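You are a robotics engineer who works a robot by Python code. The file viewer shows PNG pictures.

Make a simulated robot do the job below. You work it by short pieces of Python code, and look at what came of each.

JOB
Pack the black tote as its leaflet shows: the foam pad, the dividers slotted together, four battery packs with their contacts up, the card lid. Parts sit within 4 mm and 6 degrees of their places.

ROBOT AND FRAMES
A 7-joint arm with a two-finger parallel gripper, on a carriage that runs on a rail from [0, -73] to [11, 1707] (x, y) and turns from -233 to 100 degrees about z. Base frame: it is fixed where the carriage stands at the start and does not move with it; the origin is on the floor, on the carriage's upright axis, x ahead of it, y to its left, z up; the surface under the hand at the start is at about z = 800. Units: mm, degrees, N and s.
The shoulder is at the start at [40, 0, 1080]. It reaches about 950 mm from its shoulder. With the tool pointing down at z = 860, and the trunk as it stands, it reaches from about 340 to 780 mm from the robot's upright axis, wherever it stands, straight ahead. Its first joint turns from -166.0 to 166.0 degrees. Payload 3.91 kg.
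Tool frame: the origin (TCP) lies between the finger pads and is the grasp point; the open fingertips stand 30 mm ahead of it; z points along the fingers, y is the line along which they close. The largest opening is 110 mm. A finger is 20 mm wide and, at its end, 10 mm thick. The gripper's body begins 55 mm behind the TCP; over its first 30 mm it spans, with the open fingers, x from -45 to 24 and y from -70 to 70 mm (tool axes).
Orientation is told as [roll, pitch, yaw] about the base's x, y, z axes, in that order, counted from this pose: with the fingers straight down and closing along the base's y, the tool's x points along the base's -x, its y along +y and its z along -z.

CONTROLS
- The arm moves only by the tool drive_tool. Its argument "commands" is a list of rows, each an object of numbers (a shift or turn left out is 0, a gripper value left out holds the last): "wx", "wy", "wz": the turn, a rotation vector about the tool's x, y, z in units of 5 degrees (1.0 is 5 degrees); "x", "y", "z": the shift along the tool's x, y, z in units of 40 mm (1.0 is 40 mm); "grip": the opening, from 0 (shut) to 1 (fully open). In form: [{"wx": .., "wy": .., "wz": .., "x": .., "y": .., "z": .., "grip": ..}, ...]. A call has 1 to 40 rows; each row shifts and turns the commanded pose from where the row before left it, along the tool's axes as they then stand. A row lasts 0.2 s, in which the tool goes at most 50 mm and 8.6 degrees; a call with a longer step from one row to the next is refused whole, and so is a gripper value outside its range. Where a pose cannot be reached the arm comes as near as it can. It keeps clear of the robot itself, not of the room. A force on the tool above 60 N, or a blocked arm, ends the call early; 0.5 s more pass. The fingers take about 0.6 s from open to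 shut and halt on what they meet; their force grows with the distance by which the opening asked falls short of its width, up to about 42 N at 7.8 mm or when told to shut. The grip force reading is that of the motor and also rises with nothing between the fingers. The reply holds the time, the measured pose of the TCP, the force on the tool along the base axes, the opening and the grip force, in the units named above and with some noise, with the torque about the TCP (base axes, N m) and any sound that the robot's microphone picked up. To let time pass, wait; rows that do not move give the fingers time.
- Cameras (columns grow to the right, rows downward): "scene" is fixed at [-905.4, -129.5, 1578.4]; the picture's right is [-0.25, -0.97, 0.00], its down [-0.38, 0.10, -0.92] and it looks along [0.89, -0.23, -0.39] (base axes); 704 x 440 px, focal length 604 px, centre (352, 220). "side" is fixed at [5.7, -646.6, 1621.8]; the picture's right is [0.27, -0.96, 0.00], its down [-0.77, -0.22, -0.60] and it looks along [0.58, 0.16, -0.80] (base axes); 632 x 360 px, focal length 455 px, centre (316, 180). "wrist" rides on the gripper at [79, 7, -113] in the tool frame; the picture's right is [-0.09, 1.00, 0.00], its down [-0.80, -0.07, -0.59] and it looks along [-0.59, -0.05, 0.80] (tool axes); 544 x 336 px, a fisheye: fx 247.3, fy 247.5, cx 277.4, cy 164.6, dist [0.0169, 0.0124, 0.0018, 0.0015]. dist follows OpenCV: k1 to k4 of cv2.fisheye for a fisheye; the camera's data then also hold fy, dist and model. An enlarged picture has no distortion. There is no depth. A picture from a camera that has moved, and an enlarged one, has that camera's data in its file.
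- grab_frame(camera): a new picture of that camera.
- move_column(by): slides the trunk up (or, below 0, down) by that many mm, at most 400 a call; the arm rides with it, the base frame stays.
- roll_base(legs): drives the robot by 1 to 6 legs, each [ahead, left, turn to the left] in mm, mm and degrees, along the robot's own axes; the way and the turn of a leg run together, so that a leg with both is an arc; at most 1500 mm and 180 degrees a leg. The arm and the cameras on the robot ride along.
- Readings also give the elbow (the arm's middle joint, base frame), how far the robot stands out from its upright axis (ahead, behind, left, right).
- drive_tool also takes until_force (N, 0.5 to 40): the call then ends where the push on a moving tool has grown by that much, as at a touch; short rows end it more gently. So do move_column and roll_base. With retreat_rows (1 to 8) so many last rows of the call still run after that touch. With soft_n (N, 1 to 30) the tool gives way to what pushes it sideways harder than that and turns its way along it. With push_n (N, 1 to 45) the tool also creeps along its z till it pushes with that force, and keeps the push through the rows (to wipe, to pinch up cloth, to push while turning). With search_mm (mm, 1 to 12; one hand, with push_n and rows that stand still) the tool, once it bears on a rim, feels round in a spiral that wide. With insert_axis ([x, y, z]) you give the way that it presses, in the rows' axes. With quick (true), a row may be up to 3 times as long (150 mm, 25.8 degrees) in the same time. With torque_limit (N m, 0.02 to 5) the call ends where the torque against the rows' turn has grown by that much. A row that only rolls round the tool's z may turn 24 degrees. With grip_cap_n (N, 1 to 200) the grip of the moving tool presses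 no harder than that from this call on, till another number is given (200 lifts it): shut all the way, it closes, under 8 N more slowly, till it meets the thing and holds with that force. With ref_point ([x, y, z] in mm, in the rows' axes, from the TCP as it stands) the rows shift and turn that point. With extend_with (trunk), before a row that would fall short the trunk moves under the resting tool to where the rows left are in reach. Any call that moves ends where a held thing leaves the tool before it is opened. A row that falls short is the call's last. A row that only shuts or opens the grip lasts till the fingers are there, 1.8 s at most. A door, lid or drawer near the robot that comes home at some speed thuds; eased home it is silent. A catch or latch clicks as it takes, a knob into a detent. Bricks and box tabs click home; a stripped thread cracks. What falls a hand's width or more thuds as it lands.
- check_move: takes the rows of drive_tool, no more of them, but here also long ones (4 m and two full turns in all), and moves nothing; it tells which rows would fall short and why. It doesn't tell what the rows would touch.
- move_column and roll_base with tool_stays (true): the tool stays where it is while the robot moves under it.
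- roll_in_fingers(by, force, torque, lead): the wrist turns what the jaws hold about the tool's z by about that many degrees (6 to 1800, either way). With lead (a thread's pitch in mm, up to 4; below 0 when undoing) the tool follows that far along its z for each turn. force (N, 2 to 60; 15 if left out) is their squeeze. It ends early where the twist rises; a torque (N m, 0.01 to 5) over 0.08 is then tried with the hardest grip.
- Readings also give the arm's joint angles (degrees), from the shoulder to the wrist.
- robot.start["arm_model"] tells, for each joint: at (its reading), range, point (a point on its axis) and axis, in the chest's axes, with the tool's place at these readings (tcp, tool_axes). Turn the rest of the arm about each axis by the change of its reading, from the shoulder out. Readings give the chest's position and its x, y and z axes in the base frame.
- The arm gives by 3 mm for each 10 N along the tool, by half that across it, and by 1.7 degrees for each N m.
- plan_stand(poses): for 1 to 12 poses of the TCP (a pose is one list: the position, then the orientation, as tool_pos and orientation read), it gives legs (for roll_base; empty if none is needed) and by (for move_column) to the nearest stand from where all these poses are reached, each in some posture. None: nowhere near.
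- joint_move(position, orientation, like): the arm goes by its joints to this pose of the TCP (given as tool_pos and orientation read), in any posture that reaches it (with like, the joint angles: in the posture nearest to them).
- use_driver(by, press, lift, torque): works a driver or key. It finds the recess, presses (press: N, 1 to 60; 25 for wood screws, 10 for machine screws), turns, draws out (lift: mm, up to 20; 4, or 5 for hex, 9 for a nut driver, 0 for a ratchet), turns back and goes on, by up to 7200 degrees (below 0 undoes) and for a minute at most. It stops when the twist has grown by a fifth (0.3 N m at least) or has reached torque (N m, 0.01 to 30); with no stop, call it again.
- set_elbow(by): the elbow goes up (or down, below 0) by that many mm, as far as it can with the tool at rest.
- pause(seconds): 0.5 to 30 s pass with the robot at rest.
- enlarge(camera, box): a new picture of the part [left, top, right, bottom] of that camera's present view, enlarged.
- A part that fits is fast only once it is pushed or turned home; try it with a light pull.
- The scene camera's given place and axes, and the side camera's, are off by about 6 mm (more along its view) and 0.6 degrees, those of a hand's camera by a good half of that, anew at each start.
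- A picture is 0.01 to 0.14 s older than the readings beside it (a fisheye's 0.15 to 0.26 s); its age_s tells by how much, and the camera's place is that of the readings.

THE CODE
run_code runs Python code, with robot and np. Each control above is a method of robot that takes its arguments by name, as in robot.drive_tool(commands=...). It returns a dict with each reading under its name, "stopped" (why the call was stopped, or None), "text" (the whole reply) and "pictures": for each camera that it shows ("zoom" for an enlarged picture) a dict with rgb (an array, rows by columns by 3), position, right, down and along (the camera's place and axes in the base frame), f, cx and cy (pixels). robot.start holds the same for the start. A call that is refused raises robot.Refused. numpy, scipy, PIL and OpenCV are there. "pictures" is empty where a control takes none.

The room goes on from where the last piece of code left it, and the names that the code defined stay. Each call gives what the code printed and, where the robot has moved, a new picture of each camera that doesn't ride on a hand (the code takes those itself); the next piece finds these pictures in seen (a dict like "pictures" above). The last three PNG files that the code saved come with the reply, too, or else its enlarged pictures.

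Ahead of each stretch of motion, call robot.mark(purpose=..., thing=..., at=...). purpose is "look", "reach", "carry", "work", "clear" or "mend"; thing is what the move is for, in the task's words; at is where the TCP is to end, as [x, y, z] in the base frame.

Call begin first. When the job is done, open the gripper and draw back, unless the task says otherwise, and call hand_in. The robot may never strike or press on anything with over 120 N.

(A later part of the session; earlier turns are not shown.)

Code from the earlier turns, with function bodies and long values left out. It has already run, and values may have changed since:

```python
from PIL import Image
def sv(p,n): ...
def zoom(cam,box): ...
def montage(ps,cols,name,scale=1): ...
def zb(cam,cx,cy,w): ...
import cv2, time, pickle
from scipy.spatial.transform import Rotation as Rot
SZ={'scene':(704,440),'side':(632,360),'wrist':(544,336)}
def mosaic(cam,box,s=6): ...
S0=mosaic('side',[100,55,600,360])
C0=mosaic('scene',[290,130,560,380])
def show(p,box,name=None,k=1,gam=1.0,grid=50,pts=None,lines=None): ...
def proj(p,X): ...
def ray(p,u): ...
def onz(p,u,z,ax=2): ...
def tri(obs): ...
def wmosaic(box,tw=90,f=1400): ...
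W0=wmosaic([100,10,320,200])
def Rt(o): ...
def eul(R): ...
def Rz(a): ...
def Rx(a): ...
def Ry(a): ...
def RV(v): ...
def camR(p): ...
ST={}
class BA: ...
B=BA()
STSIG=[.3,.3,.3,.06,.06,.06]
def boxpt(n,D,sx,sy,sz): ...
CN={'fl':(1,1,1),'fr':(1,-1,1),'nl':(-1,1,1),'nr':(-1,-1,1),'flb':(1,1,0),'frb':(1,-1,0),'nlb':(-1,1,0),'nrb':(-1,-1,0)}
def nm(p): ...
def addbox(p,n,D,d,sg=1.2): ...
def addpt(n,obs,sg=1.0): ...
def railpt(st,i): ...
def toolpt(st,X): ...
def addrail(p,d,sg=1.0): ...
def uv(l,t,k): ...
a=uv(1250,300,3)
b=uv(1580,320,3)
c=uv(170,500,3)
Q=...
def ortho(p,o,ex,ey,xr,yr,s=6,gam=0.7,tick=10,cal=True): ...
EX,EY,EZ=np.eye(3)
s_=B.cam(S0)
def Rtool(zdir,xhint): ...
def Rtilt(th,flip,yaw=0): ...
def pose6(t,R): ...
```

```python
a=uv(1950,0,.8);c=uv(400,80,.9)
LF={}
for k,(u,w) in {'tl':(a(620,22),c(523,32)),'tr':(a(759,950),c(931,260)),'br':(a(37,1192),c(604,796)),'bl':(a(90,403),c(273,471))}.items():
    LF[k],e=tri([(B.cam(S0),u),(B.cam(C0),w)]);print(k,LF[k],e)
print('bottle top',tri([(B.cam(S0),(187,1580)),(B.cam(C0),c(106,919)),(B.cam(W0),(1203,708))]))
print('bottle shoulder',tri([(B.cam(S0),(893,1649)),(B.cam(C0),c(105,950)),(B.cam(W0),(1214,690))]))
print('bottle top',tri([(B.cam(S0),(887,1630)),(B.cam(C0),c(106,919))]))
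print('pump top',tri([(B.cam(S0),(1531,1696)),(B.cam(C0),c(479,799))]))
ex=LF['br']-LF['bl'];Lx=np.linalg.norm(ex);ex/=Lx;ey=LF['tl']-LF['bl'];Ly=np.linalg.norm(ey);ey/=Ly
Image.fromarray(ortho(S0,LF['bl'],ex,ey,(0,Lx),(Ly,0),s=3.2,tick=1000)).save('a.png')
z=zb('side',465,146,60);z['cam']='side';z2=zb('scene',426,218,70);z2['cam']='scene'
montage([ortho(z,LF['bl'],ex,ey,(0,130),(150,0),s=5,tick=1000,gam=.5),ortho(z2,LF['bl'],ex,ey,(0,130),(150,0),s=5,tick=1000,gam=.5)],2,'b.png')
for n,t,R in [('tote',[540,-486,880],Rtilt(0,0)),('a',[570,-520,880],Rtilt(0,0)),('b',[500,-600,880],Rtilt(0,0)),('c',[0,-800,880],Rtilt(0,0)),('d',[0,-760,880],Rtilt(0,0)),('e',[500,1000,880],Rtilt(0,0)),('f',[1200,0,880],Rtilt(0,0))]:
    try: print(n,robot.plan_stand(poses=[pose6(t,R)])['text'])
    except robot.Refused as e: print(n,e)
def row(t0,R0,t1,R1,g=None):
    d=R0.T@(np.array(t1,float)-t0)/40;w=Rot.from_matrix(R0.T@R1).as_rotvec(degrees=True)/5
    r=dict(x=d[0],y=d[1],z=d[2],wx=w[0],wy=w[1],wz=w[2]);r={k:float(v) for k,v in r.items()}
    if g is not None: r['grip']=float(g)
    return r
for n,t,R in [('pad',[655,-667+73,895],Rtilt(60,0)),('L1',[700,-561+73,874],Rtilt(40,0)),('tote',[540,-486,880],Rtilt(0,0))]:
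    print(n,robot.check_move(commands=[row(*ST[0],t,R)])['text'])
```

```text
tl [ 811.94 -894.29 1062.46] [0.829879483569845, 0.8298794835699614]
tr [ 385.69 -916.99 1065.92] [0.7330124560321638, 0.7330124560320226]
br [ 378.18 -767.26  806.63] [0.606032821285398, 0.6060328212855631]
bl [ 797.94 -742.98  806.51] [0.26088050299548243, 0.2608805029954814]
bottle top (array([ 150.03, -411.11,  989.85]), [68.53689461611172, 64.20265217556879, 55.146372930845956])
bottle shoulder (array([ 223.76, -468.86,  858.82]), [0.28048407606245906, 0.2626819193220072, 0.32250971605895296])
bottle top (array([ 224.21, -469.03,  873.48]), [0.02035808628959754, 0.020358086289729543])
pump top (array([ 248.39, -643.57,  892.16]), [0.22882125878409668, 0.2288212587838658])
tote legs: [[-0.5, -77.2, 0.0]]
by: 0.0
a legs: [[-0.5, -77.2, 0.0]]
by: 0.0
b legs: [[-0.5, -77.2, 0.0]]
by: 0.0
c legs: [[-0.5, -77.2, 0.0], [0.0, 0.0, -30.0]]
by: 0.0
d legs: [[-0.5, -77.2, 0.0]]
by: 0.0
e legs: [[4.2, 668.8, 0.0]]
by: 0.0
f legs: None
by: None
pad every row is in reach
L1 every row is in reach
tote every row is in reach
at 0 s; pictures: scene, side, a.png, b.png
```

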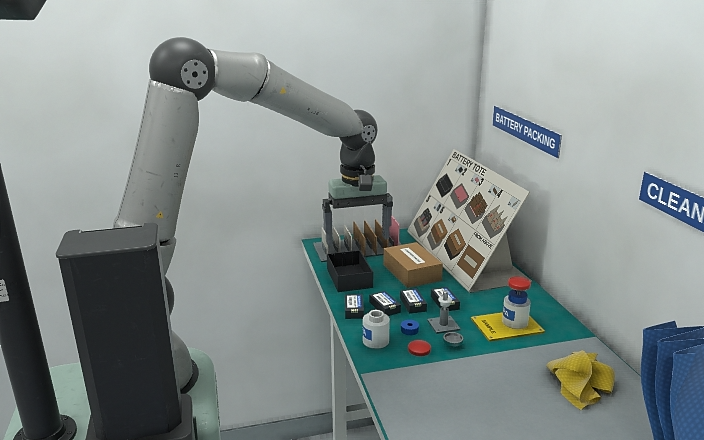

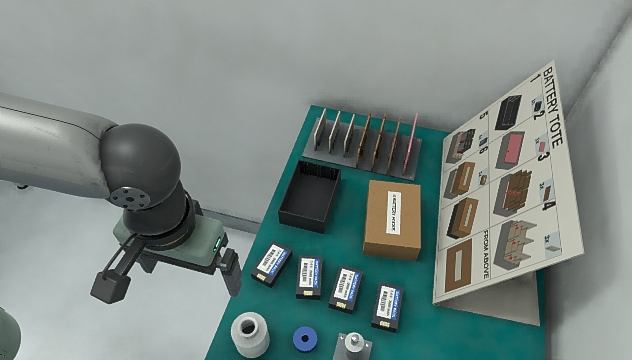

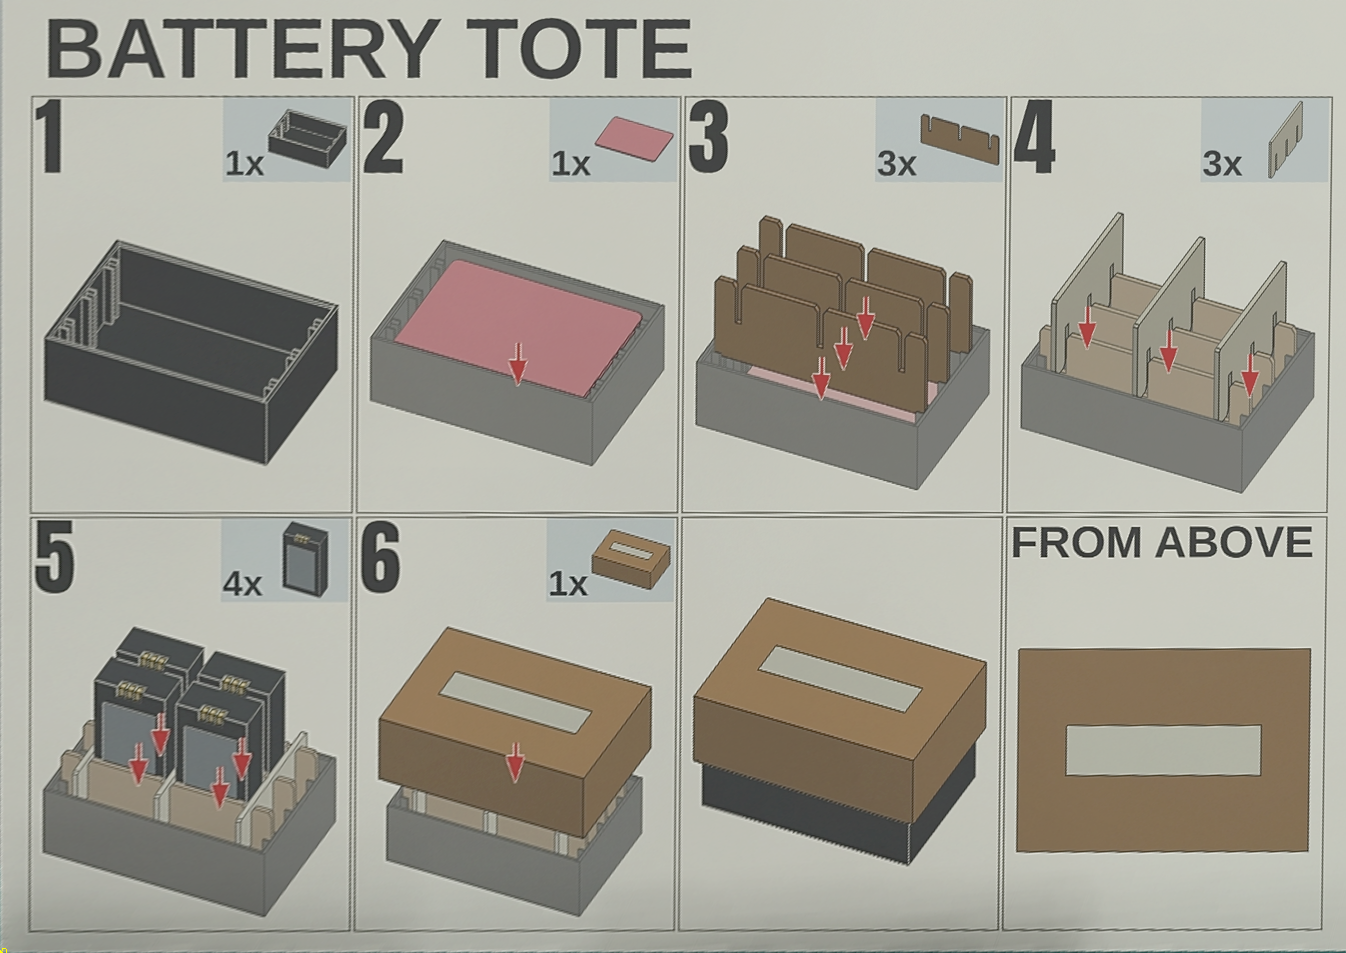

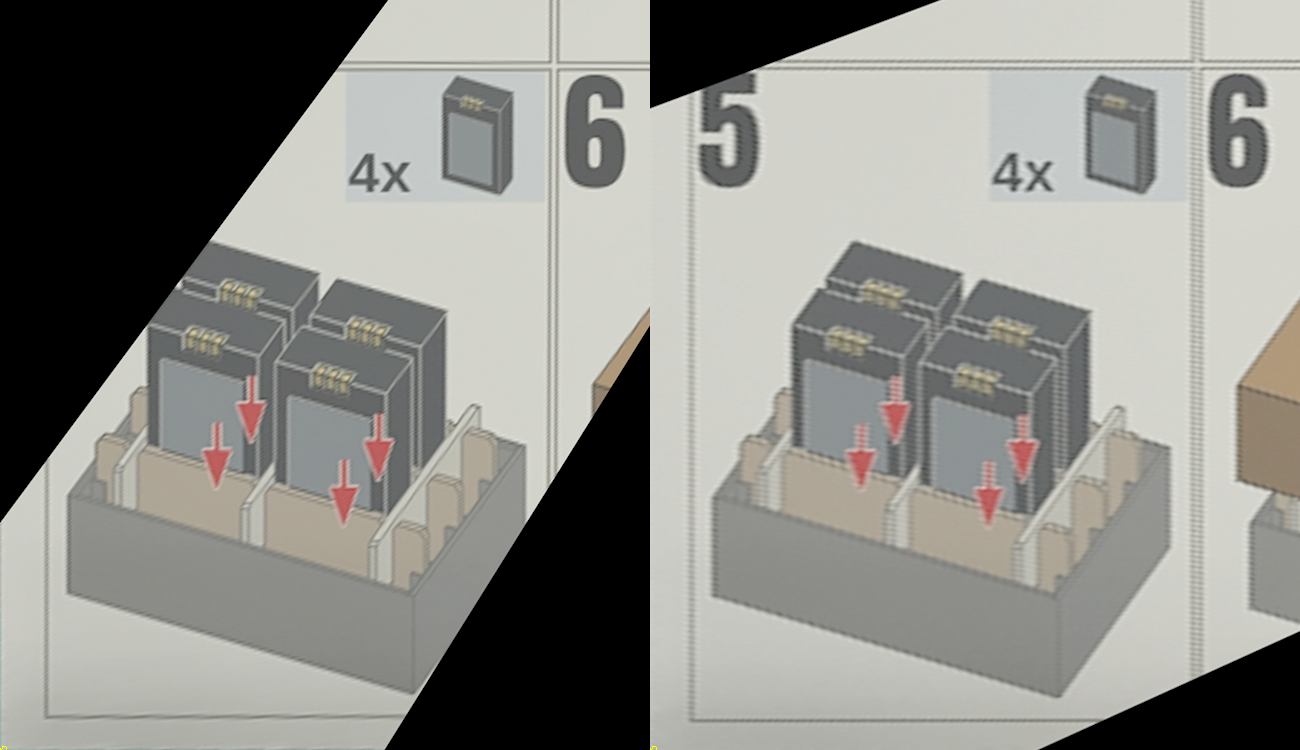

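```python
from scipy.spatial.transform import Slerp
CUR=dict(t=ST[0][0].copy(),R=ST[0][1].copy(),g=1.0)
LOG=[]
def upd(r,pr=True):
    CUR['t']=np.array(r['tool_pos'],float);CUR['R']=Rt(r['orientation']);CUR['r']=r;LOG.append({k:v for k,v in r.items() if k!='pictures'})
    if pr: print('t',r['time_s'],'pos',r['tool_pos'],'ori',r['orientation'],'F',r['wrist_force'],'M',r['moment'],'w',r['gripper_width'],'gf',r['grasp_force'],'q',r['joint angles'],'stop',r['stopped'],{k:v for k,v in r.items() if k not in robot.start})
    return r
robot.mark(purpose='reach',thing='foam pad',at=[660,-667,898])
r=robot.roll_base(legs=[[-0.5,-73,0],[0,0,-42]],tool_stays=True);print(r['text']);upd(r,False)
```

```text
time_s: 8.0
tool_pos: [211.9, -421.2, 1095.0]
orientation: [0.2, 0.2, 0.8]
wrist_force: [-0.3, -0.4, 0.1]
moment: [0.05, 0.02, -0.02]
gripper_width: 109.9
grasp_force: 0.0
joint angles: [37.5, 1.2, 18.6, 121.0, -0.5, 58.0, -60.6]
elbow: [50.8, -138.8, 1460.0]
trunk travel left (down, up): [-525.0, 65.0]
robot x, y, heading: [-1.6, -72.3, -41.3]
stands out: [445.0, 1390.0, 1583.0, 236.0]
chest position: [-0.5, -72.0, 1081.0]
chest axes: [[0.7525, -0.6586, 0.0], [0.6586, 0.7525, 0.0], [0.0, 0.0, 1.0]]
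at 8 s; pictures: scene, side
```

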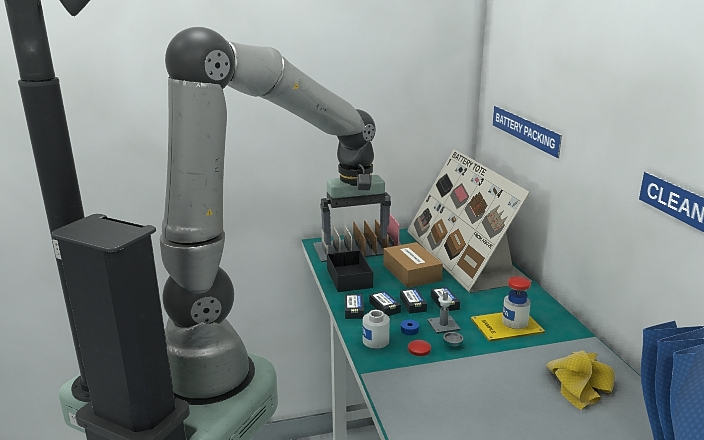

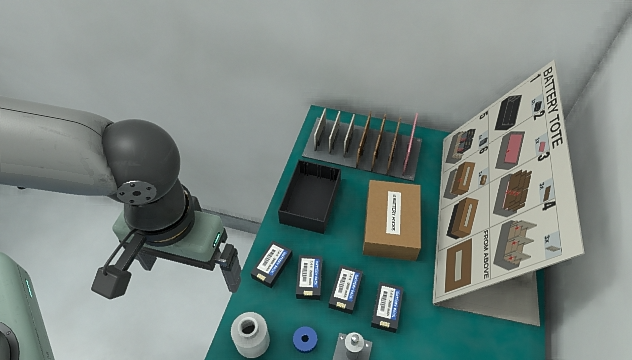

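```python
def station():
    k=max(ST)+1;ST[k]=(CUR['t'].copy(),CUR['R'].copy());B.par('st%d'%k,np.zeros(6),STSIG);CUR['st']=k;return k
FULL={c:dict(robot.start['pictures'][c],cam=c) for c in('scene','side')}
def look(cam,X,w=None):
    if cam=='wrist':
        p=dict(robot.grab_frame(camera='wrist')['pictures']['wrist'],cam='wrist');u=proj(B.cam(p),X)[0];w=w or 90
        u=np.clip(u,[w/2,w/2],[544-w/2,336-w/2])
        z=zoom('wrist',[u[0]-w/2,u[1]-w/2,u[0]+w/2,u[1]+w/2])
    else:
        u=proj(B.cam(FULL[cam]),X)[0];z=zb(cam,u[0],u[1],w or SZ[cam][0]/6)
    z['cam']=cam;z['st']=CUR.get('st');return z
def tw(X): return CUR['t']+CUR['R']@np.array(X,float)
k=station()
S1=look('side',tw([22,-10,-64]));C1=look('scene',tw([22,0,-64]))
W1=wmosaic([140,40,310,195]);W1['st']=k
def crops(items,name,half=14,k=7,cols=8,gam=0.6):
    ims=[]
    for lab,p,X in items:
        u=proj(B.cam(p),X)[0];l,t=int(round(u[0]))-half,int(round(u[1]))-half
        im=show(p,[l,t,l+2*half,t+2*half],k=k,gam=gam,grid=0)
        lo,hi=np.percentile(im,[0.5,99.5]);im=np.ascontiguousarray(((im-lo)/max(hi-lo,25)*255).clip(0,255).astype(np.uint8))
        cv2.drawMarker(im,(int((u[0]-l)*k),int((u[1]-t)*k)),(255,0,255),cv2.MARKER_CROSS,9,1)
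        cv2.putText(im,lab,(2,12),0,0.42,(255,255,0),1);im[0]=255;im[:,0]=255
        ims.append(im);CROP[lab]=(p,l,t,k,((len(ims)-1)%cols)*2*half*k,((len(ims)-1)//cols)*2*half*k)
    montage(ims,cols,name)
CROP={}
def cu(lab,x,y):
    p,l,t,k,ox,oy=CROP[lab];return (l+(x-ox)/k,t+(y-oy)/k)
crops([('%s r%d'%(p['cam'],i),p,railpt(k,i)(B.v)) for p in(S1,C1) for i in range(4)],'a.png',half=25,k=4,cols=4)
allp=lambda:[boxpt(n,D,*c)(B.v) for n,D in[('tote','toteD'),('lid','lidD'),('p1','packD'),('p2','packD'),('p3','packD'),('p4','packD')] for c in CN.values()]
show(W1,[0,0,W1['rgb'].shape[1],W1['rgb'].shape[0]],'b.png',gam=0.7,grid=100)
for n,t,R in [('pad',[660,-667,898],Rtilt(50,0)),('pad',[660,-667,898],Rtilt(55,0)),('L3',[700,-632,874],Rtilt(52,0)),('L3',[690,-632,874],Rtilt(50,0)),('L2',[700,-597,874],Rtilt(42,0)),('L1',[705,-561,874],Rtilt(35,0)),('W3',[710,-526,878],Rtilt(25,0)),('lid',[520,-663,860],Rtilt(10,0))]:
    print(n,robot.check_move(commands=[row(CUR['t'],CUR['R'],t,R)])['text'])
```

```text
pad every row is in reach
pad every row is in reach
L3 every row is in reach
L3 every row is in reach
L2 every row is in reach
L1 every row is in reach
W3 every row is in reach
lid every row is in reach
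at 8 s; pictures: scene, side, a.png, b.png
```

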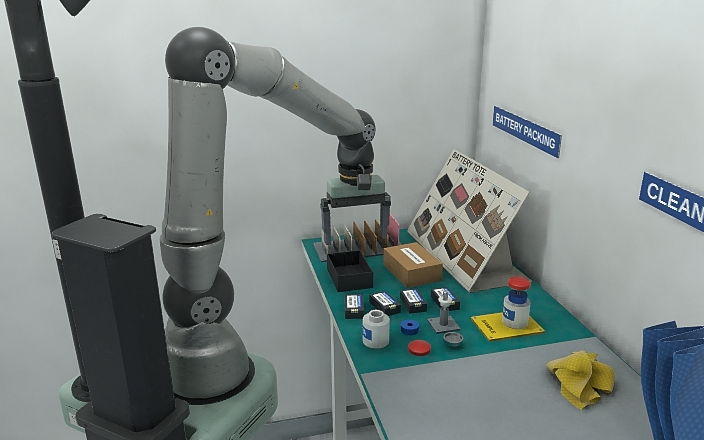

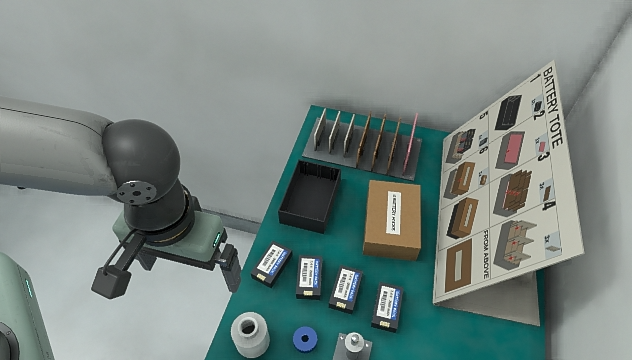

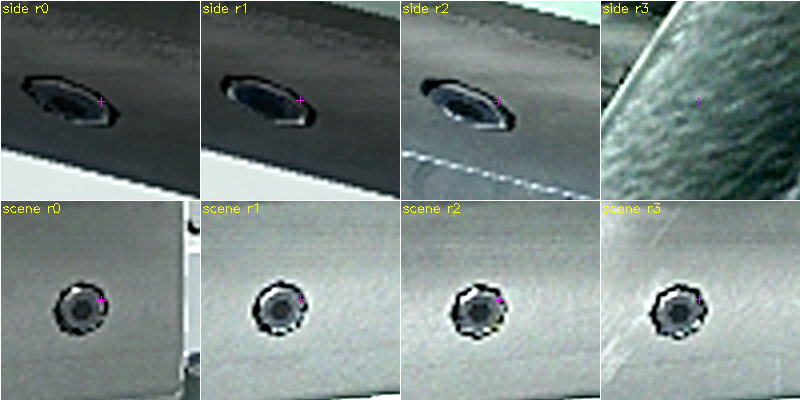

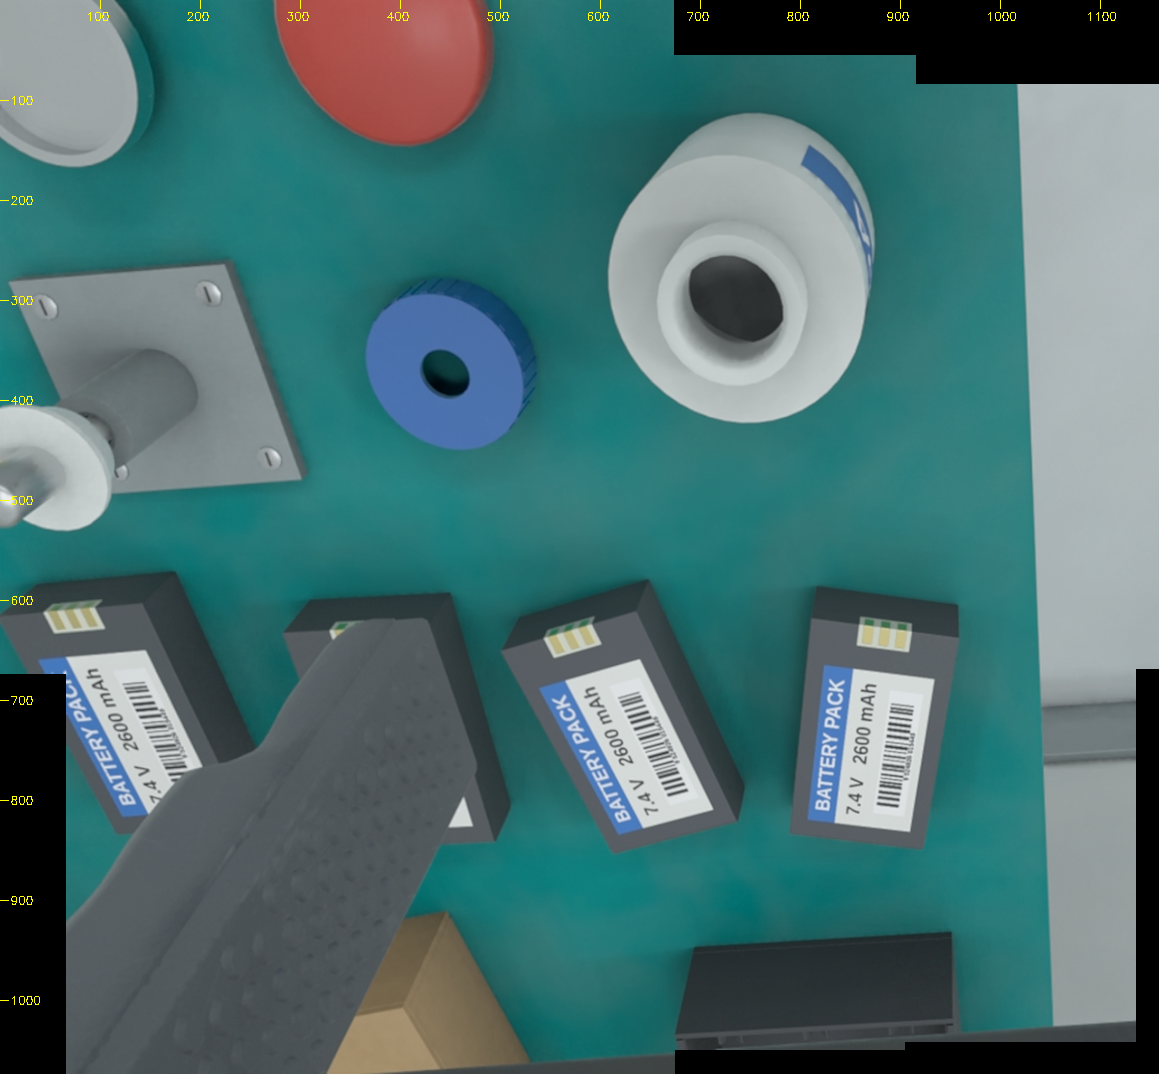

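```python
STSIG=[.6,.6,.6,.1,.1,.1]
B.pr['st0']=(np.zeros(6),np.array([1.5,1.5,.6,.1,.1,.2]));B.pr['st1']=(np.zeros(6),np.array(STSIG))
addrail(S1,{0:cu('side r0',70,100),1:cu('side r1',269,99),2:cu('side r2',468,104)})
addrail(C1,{0:cu('scene r0',81,308),1:cu('scene r1',280,308),2:cu('scene r2',480,311),3:cu('scene r3',679,311)})
addbox(W1,'p1','packD',{'fl':(923,850),'fr':(790,834),'nl':(959,638),'nr':(811,619),'nlb':(958,605),'nrb':(816,586)},1.5)
addbox(W1,'p2','packD',{'fl':(738,821),'fr':(614,854),'nl':(637,612),'nr':(501,651),'nlb':(649,579),'flb':(745,786)},1.5)
addbox(W1,'p3','packD',{'fl':(496,840),'nlb':(451,593),'flb':(511,804),'nr':(284,632)},1.5)
addbox(W1,'p4','packD',{'nl':(142,603),'nlb':(175,571)},1.5)
addbox(W1,'tote','toteD',{'nlb':(951,932),'nrb':(694,947),'nl':(952,1019),'nr':(676,1034)},1.5)
addbox(W1,'lid','lidD',{'nlb':(448,911),'nl':(404,1009)},1.5)
addpt('scr3',[(W1,(269,457))]);addpt('blue',[(W1,(445.5,373.5))])
CMD=dict(t=CUR['t'].copy(),R=CUR['R'].copy(),g=1.0)
def plan(wps,win=2.0,start=None):
    # wps: (pos,R or None,opening mm or None,mm per row[,deg per row])
    s=start or CMD
    ts=[0.];Ps=[s['t']];Rs=[s['R']];Gs=[s['g']]
    for w in wps:
        t=np.array(w[0],float);R=Rs[-1] if w[1] is None else w[1];g=Gs[-1] if w[2] is None else w[2]/110
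        ang=np.degrees(Rot.from_matrix(Rs[-1].T@R).magnitude())
        ts.append(ts[-1]+max(np.linalg.norm(t-Ps[-1])/w[3],ang/(w[4] if len(w)>4 else 7.5),abs(g-Gs[-1])*3,0.05));Ps.append(t);Rs.append(R);Gs.append(g)
    sl=Slerp(ts,Rot.from_matrix(np.array(Rs)));Ps=np.array(Ps)
    n=int(np.ceil(ts[-1]+win-0.3));out=[]
    for i in range(1,n+1):
        T=(ts[-1]+win)*i/n;tt=np.clip(np.linspace(T-win,T,21),0,ts[-1])
        out.append((np.array([np.interp(tt,ts,Ps[:,j]).mean() for j in range(3)]),sl(tt).mean().as_matrix(),float(np.clip(np.interp(tt,ts,Gs).mean(),0,1))))
    return out
def torows(tr,start=None):
    s=start or CMD;t,R=s['t'],s['R'];rows=[]
    for t1,R1,g in tr: rows.append(row(t,R,t1,R1,g));t,R=t1,R1
    return rows
ERR=[]
def go(wps,win=2.0,hold=0,**kw):
    tr=plan(wps,win);tr+= [tr[-1]]*hold;rows=torows(tr)
    assert len(rows)<=40,len(rows)
    r=upd(robot.drive_tool(commands=rows,**kw))
    CMD.update(t=tr[-1][0],R=tr[-1][1],g=tr[-1][2])
    e=np.r_[CUR['t']-CMD['t'],Rot.from_matrix(CUR['R']@CMD['R'].T).as_rotvec(degrees=True)];print('  rows',len(rows),'read-cmd',e)
    if r['stopped']: print(r['text']);CMD.update(t=CUR['t'].copy(),R=CUR['R'].copy())
    else: ERR.append(e)
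    return r
RP=Rtilt(52,0)
robot.mark(purpose='reach',thing='foam pad',at=[660,-667,900])
r=go([([440,-550,1015],Rtilt(29,0),22,38)]);print(r['text']);print(r['pictures'].keys())
k=station()
S2=look('side',tw([22,0,-64]));C2=look('scene',tw([22,0,-64]))
W2=wmosaic([150,30,400,198]);W2['st']=k
crops([('%s r%d'%(p['cam'],i),p,railpt(k,i)(B.v)) for p in(S2,C2) for i in range(4)],'a.png',half=25,k=4,cols=4)
show(W2,[0,0,W2['rgb'].shape[1],W2['rgb'].shape[0]],'b.png',gam=0.7,grid=100)
```

```text
t 10.3 pos [440.5, -548.5, 1015.6] ori [0.0, -29.0, 0.2] F [0.0, -0.1, 0.0] M [0.02, 0.01, 0.0] w 22.0 gf 0.2 q [32.5, 35.0, 25.7, 94.1, 14.8, 37.2, -65.1] stop None {"joints allow a turn about the tool's z of": [270.0, -160.0]}
  rows 9 read-cmd [ 0.5  1.5  0.6  0.  -0.   0.2]
time_s: 10.3
tool_pos: [440.5, -548.5, 1015.6]
orientation: [0.0, -29.0, 0.2]
wrist_force: [0.0, -0.1, 0.0]
moment: [0.02, 0.01, 0.0]
gripper_width: 22.0
grasp_force: 0.2
joint angles: [32.5, 35.0, 25.7, 94.1, 14.8, 37.2, -65.1]
elbow: [111.6, -329.7, 1371.4]
joints allow a turn about the tool's z of: [270.0, -160.0]
trunk travel left (down, up): [-525.0, 65.0]
robot x, y, heading: [-1.6, -72.3, -41.3]
stands out: [679.0, 1390.0, 1583.0, 236.0]
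chest position: [-0.4, -71.9, 1081.0]
chest axes: [[0.7525, -0.6586, 0.0], [0.6586, 0.7525, 0.0], [0.0, 0.0, 1.0]]
dict_keys([])
at 10 s; pictures: scene, side, a.png, b.png
```

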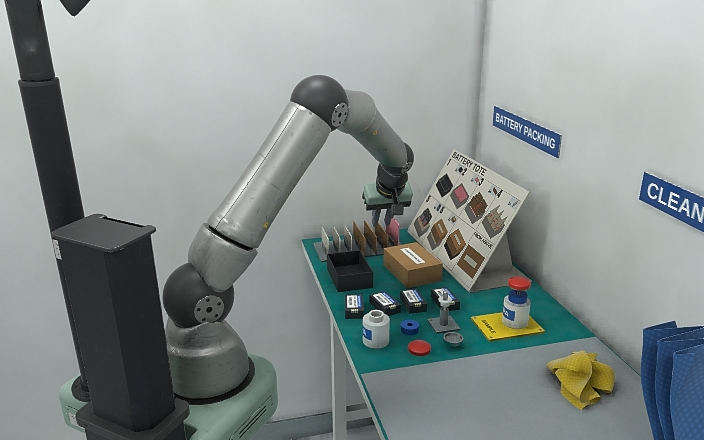

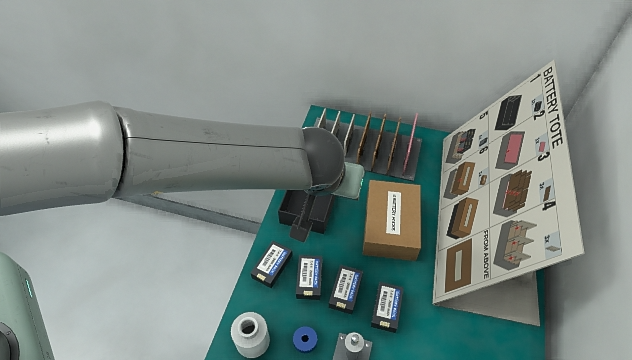

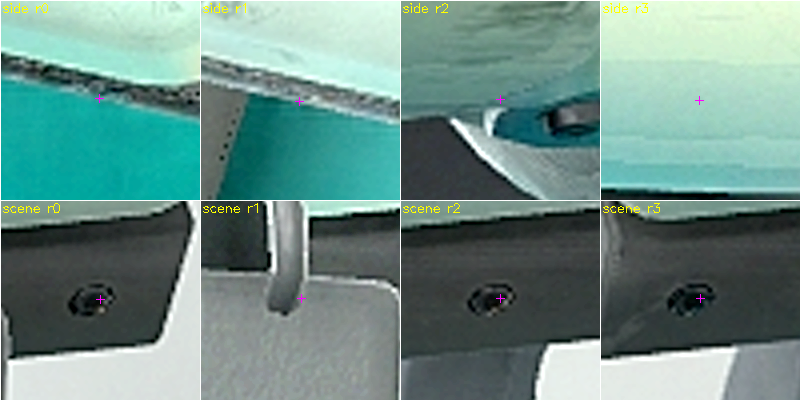

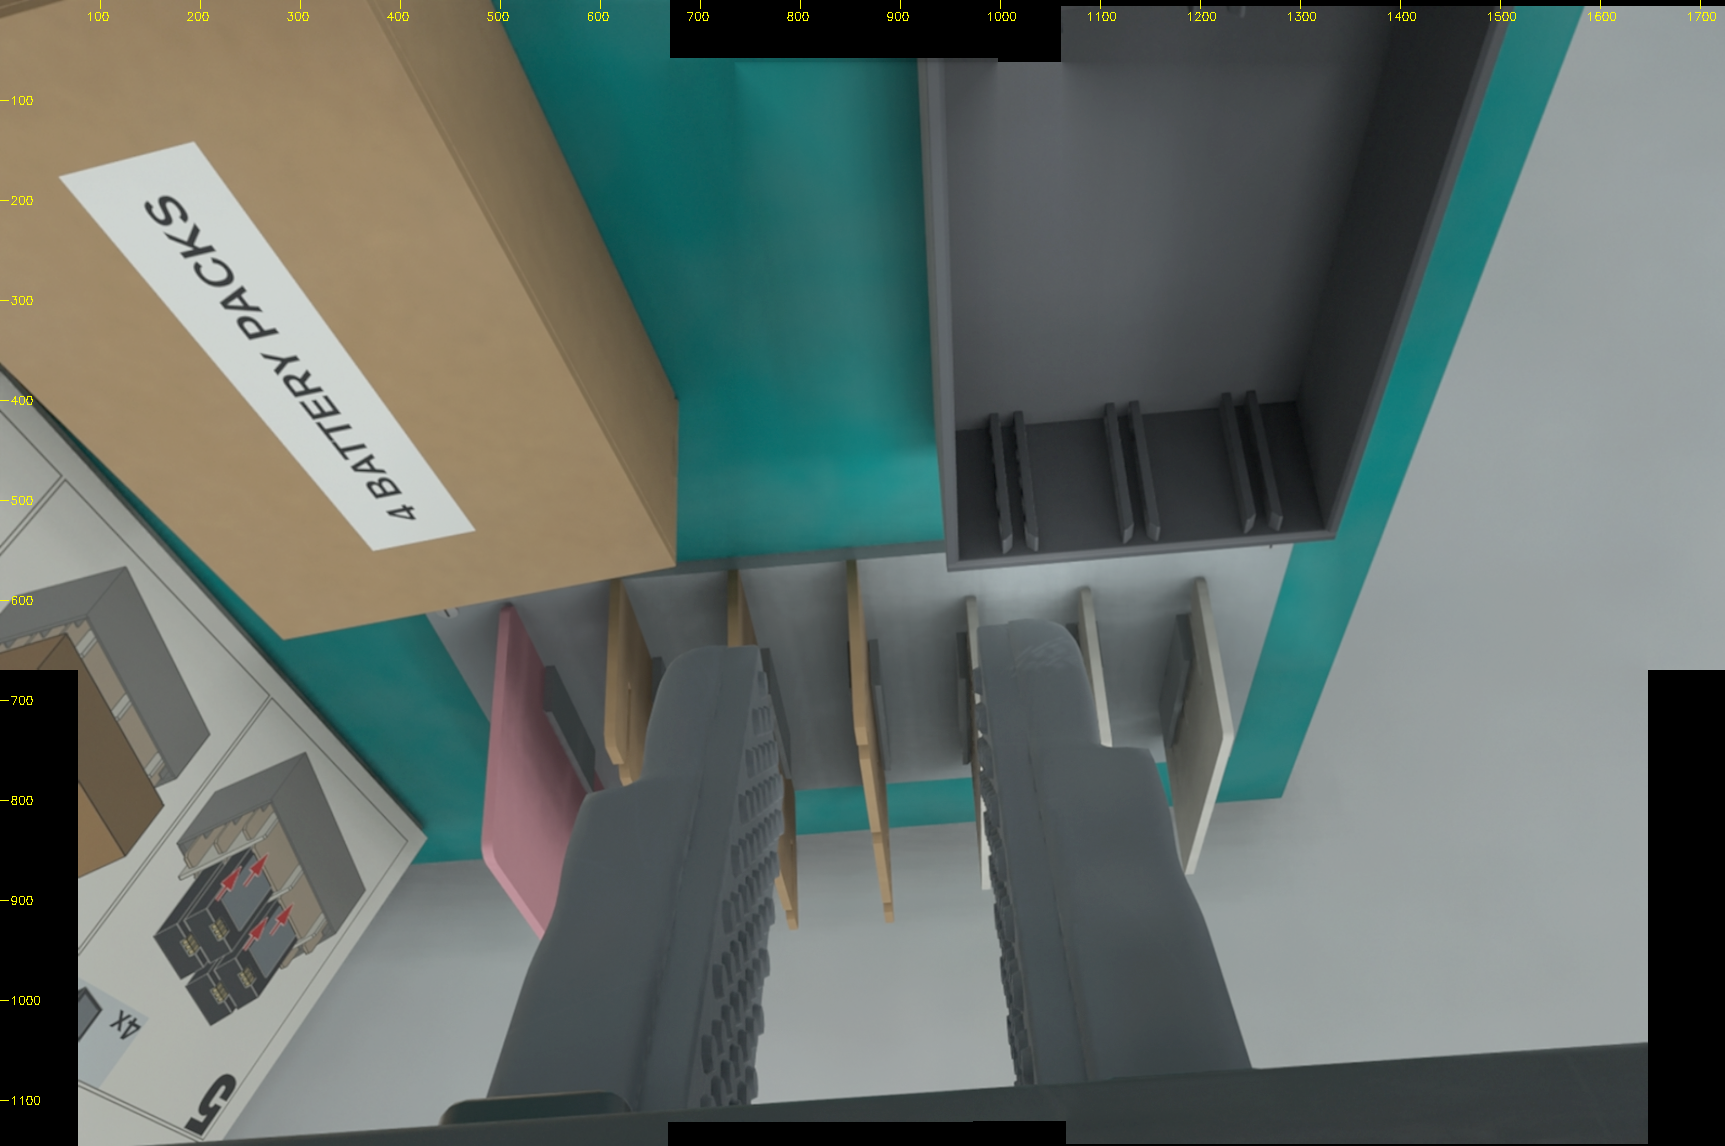

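```python
addrail(C2,{0:cu('scene r0',91,300),2:cu('scene r2',491,299),3:cu('scene r3',691,299)})
addbox(W2,'tote','toteD',{'fl':(1335,539),'fr':(947,572)},1.5)
addbox(W2,'lid','lidD',{'fl':(676,566),'fr':(283,640),'flb':(679,400)},1.5)
addpt('lab1',[(S0,(1730,818)),(C0,(661,714)),(W2,(476,530))],1.2)
addpt('lab2',[(S0,(1806,826)),(C0,(710,706)),(W2,(373,551))],1.2)
addpt('lab3',[(S0,(1718,1068)),(C0,(762,803)),(W2,(195,141))],1.2)
addpt('lab4',[(S0,(1799,1077)),(C0,(812,793)),(W2,(58,177))],1.2)
addpt('tab',[(W2,(1282,797))],1.5)
a=uv(1950,0,.8);c=uv(400,80,.9)
addpt('lfbl',[(S0,a(90,403)),(C0,c(273,471)),(W2,(427,838))],2)
addpt('L1f',[(S0,Q['L1f'][0]),(C0,Q['L1f'][1]),(W2,(889,922))],1.2)
addpt('L2f',[(S0,Q['L2f'][0]),(C0,Q['L2f'][1]),(W2,(793,929))],1.2)
addpt('w1f',[(S0,Q['w1f'][0]),(C0,Q['w1f'][1]),(W2,(1189,874))],1.2)
addpt('L1c',[(S0,Q['L1c'][0]),(C0,Q['L1c'][1]),(W2,(861,744))],1.2)
addpt('L1nb',[(S0,Q['L1nb'][0]),(C0,Q['L1nb'][1]),(W2,(851,561))],1.2)
W2n=look('wrist',[480,-486,830],100)
B.solve();B.rep('scene','side','wrist','st0','st1','st2','zt','tote','toteD','lid','lidD','packD','L1f','L1nb','rail')
show(W2n,[0,0,W2n['rgb'].shape[1],W2n['rgb'].shape[0]],'a.png',k=2,gam=.7,pts=proj(B.cam(W2n),allp()))
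```

```text
cost 50.43748022857978 n 507
  big f1 [3.15 1.62]
  big f2 [-4.91 -3.23]
  big f3 [ 2.7  -1.12]
  big f5 [-3.86  1.54]
  big f6 [ 2.62 -0.56]
scene [ 1.27 -4.81  4.27  0.53 -0.47  0.19 -0.09] +- [2.26 1.78 5.4  0.07 0.1  0.06 0.27]
side [ 3.06  3.18  0.08  0.1  -0.06  0.04  0.07] +- [1.46 1.48 2.63 0.11 0.11 0.09 0.24]
wrist [ 0.66  2.09  6.46 -0.25 -0.08  0.24  0.12] +- [0.19 0.6  0.98 0.11 0.1  0.07 0.19]
st0 [ 0.38 -0.97  0.25  0.07 -0.11  0.03] +- [0.54 0.49 0.41 0.07 0.07 0.08]
st1 [ 0.08  0.37 -0.31 -0.14 -0.01 -0.09] +- [0.52 0.49 0.41 0.07 0.07 0.07]
st2 [-0.15 -0.13  0.03 -0.04  0.11  0.08] +- [0.56 0.51 0.49 0.07 0.08 0.08]
zt [798.92] +- [1.29]
tote [ 541.89 -486.57   -0.28] +- [1.46 0.7  0.13]
toteD [140.89  96.96  48.04] +- [0.63 0.39 0.38]
lid [ 528.19 -664.32    8.16] +- [1.45 0.91 0.13]
lidD [149.91 106.05  52.97] +- [0.6  0.43 0.35]
packD [80.26 45.07 22.22] +- [0.29 0.18 0.21]
L1f [ 788.43 -563.25  862.25] +- [2.49 1.06 1.45]
L1nb [ 656.25 -562.5   804.82] +- [2.1  0.9  1.63]
rail [ 22.23  25.24  45.97 -64.33] +- [0.75 0.12 0.19 0.79]
at 10 s; pictures: a.png
```

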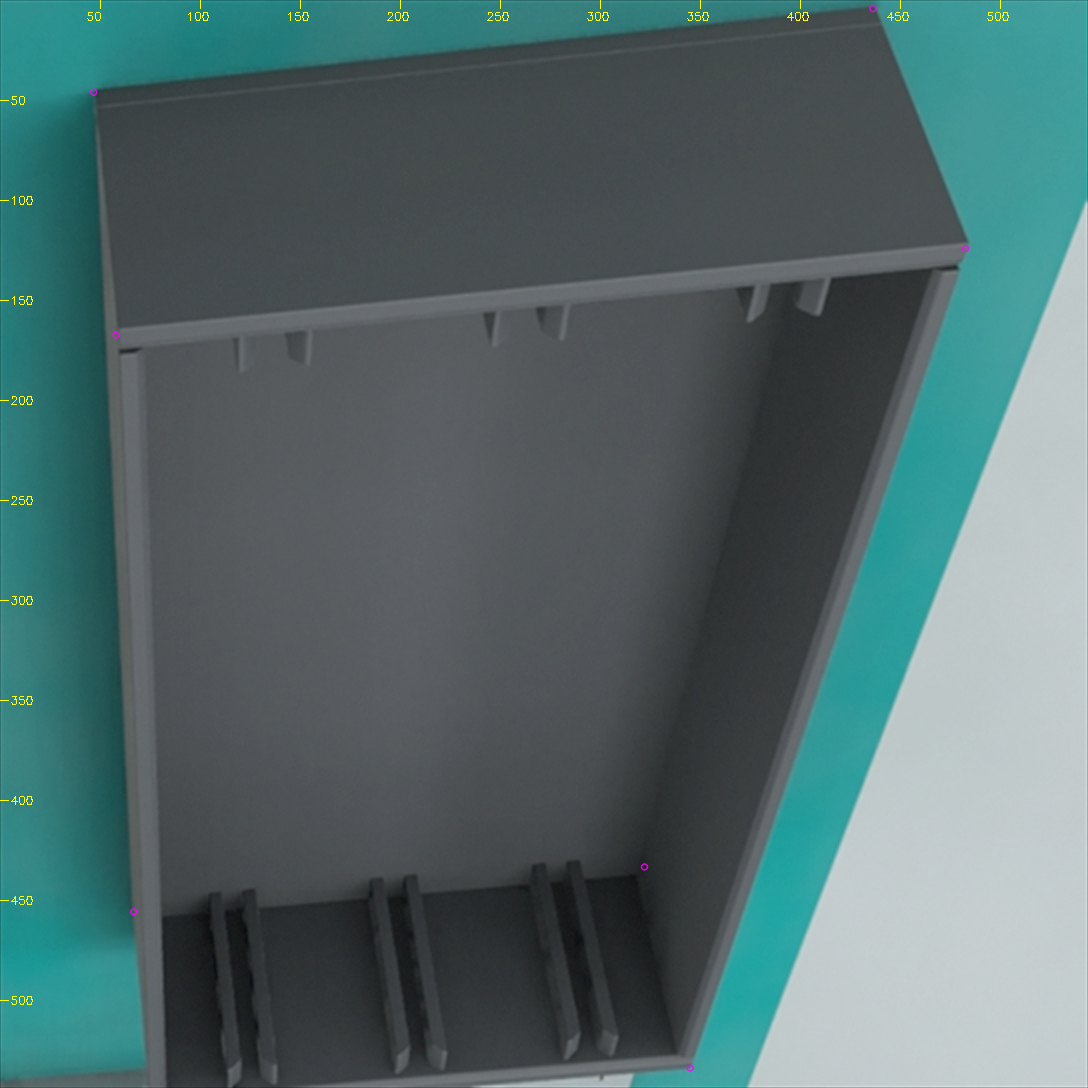

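```python
addbox(W2n,'tote','toteD',{'nlb':(438.5,2.5),'nrb':(46.5,45.5),'nl':(484,121.8),'nr':(57.3,165.5)},1.2)
RP=Rtilt(52,0,-0.3)
r=go([([610,-662,938],RP,20,38),([629,-668,921],RP,20,20)])
k=station()
S3=look('side',tw([0,0,-20]));C3=look('scene',tw([22,0,-44]))
W3=wmosaic([200,20,420,198]);W3['st']=k
montage([show(p,[0,0,p['rgb'].shape[1],p['rgb'].shape[0]],k=2,gam=.7,pts=proj(B.cam(p),[railpt(k,i)(B.v) for i in range(4)])) for p in(S3,C3)],1,'a.png')
def full(p,name=None,**kw):
    kw.setdefault('gam',0.7);kw.setdefault('grid',100);return show(p,[0,0,p['rgb'].shape[1],p['rgb'].shape[0]],name,**kw)
full(W3,'b.png')
```

```text
t 12.5 pos [628.7, -666.1, 921.6] ori [-0.2, -52.0, -0.1] F [-0.2, -0.3, -0.4] M [0.0, 0.01, 0.01] w 18.8 gf 0.0 q [22.7, 75.4, 34.6, 42.6, 18.1, 37.9, -74.3] stop None {"joints allow a turn about the tool's z of": [260.0, -110.0]}
  rows 9 read-cmd [-0.3   1.9   0.6  -0.12  0.    0.04]
at 12 s; pictures: scene, side, a.png, b.png
```

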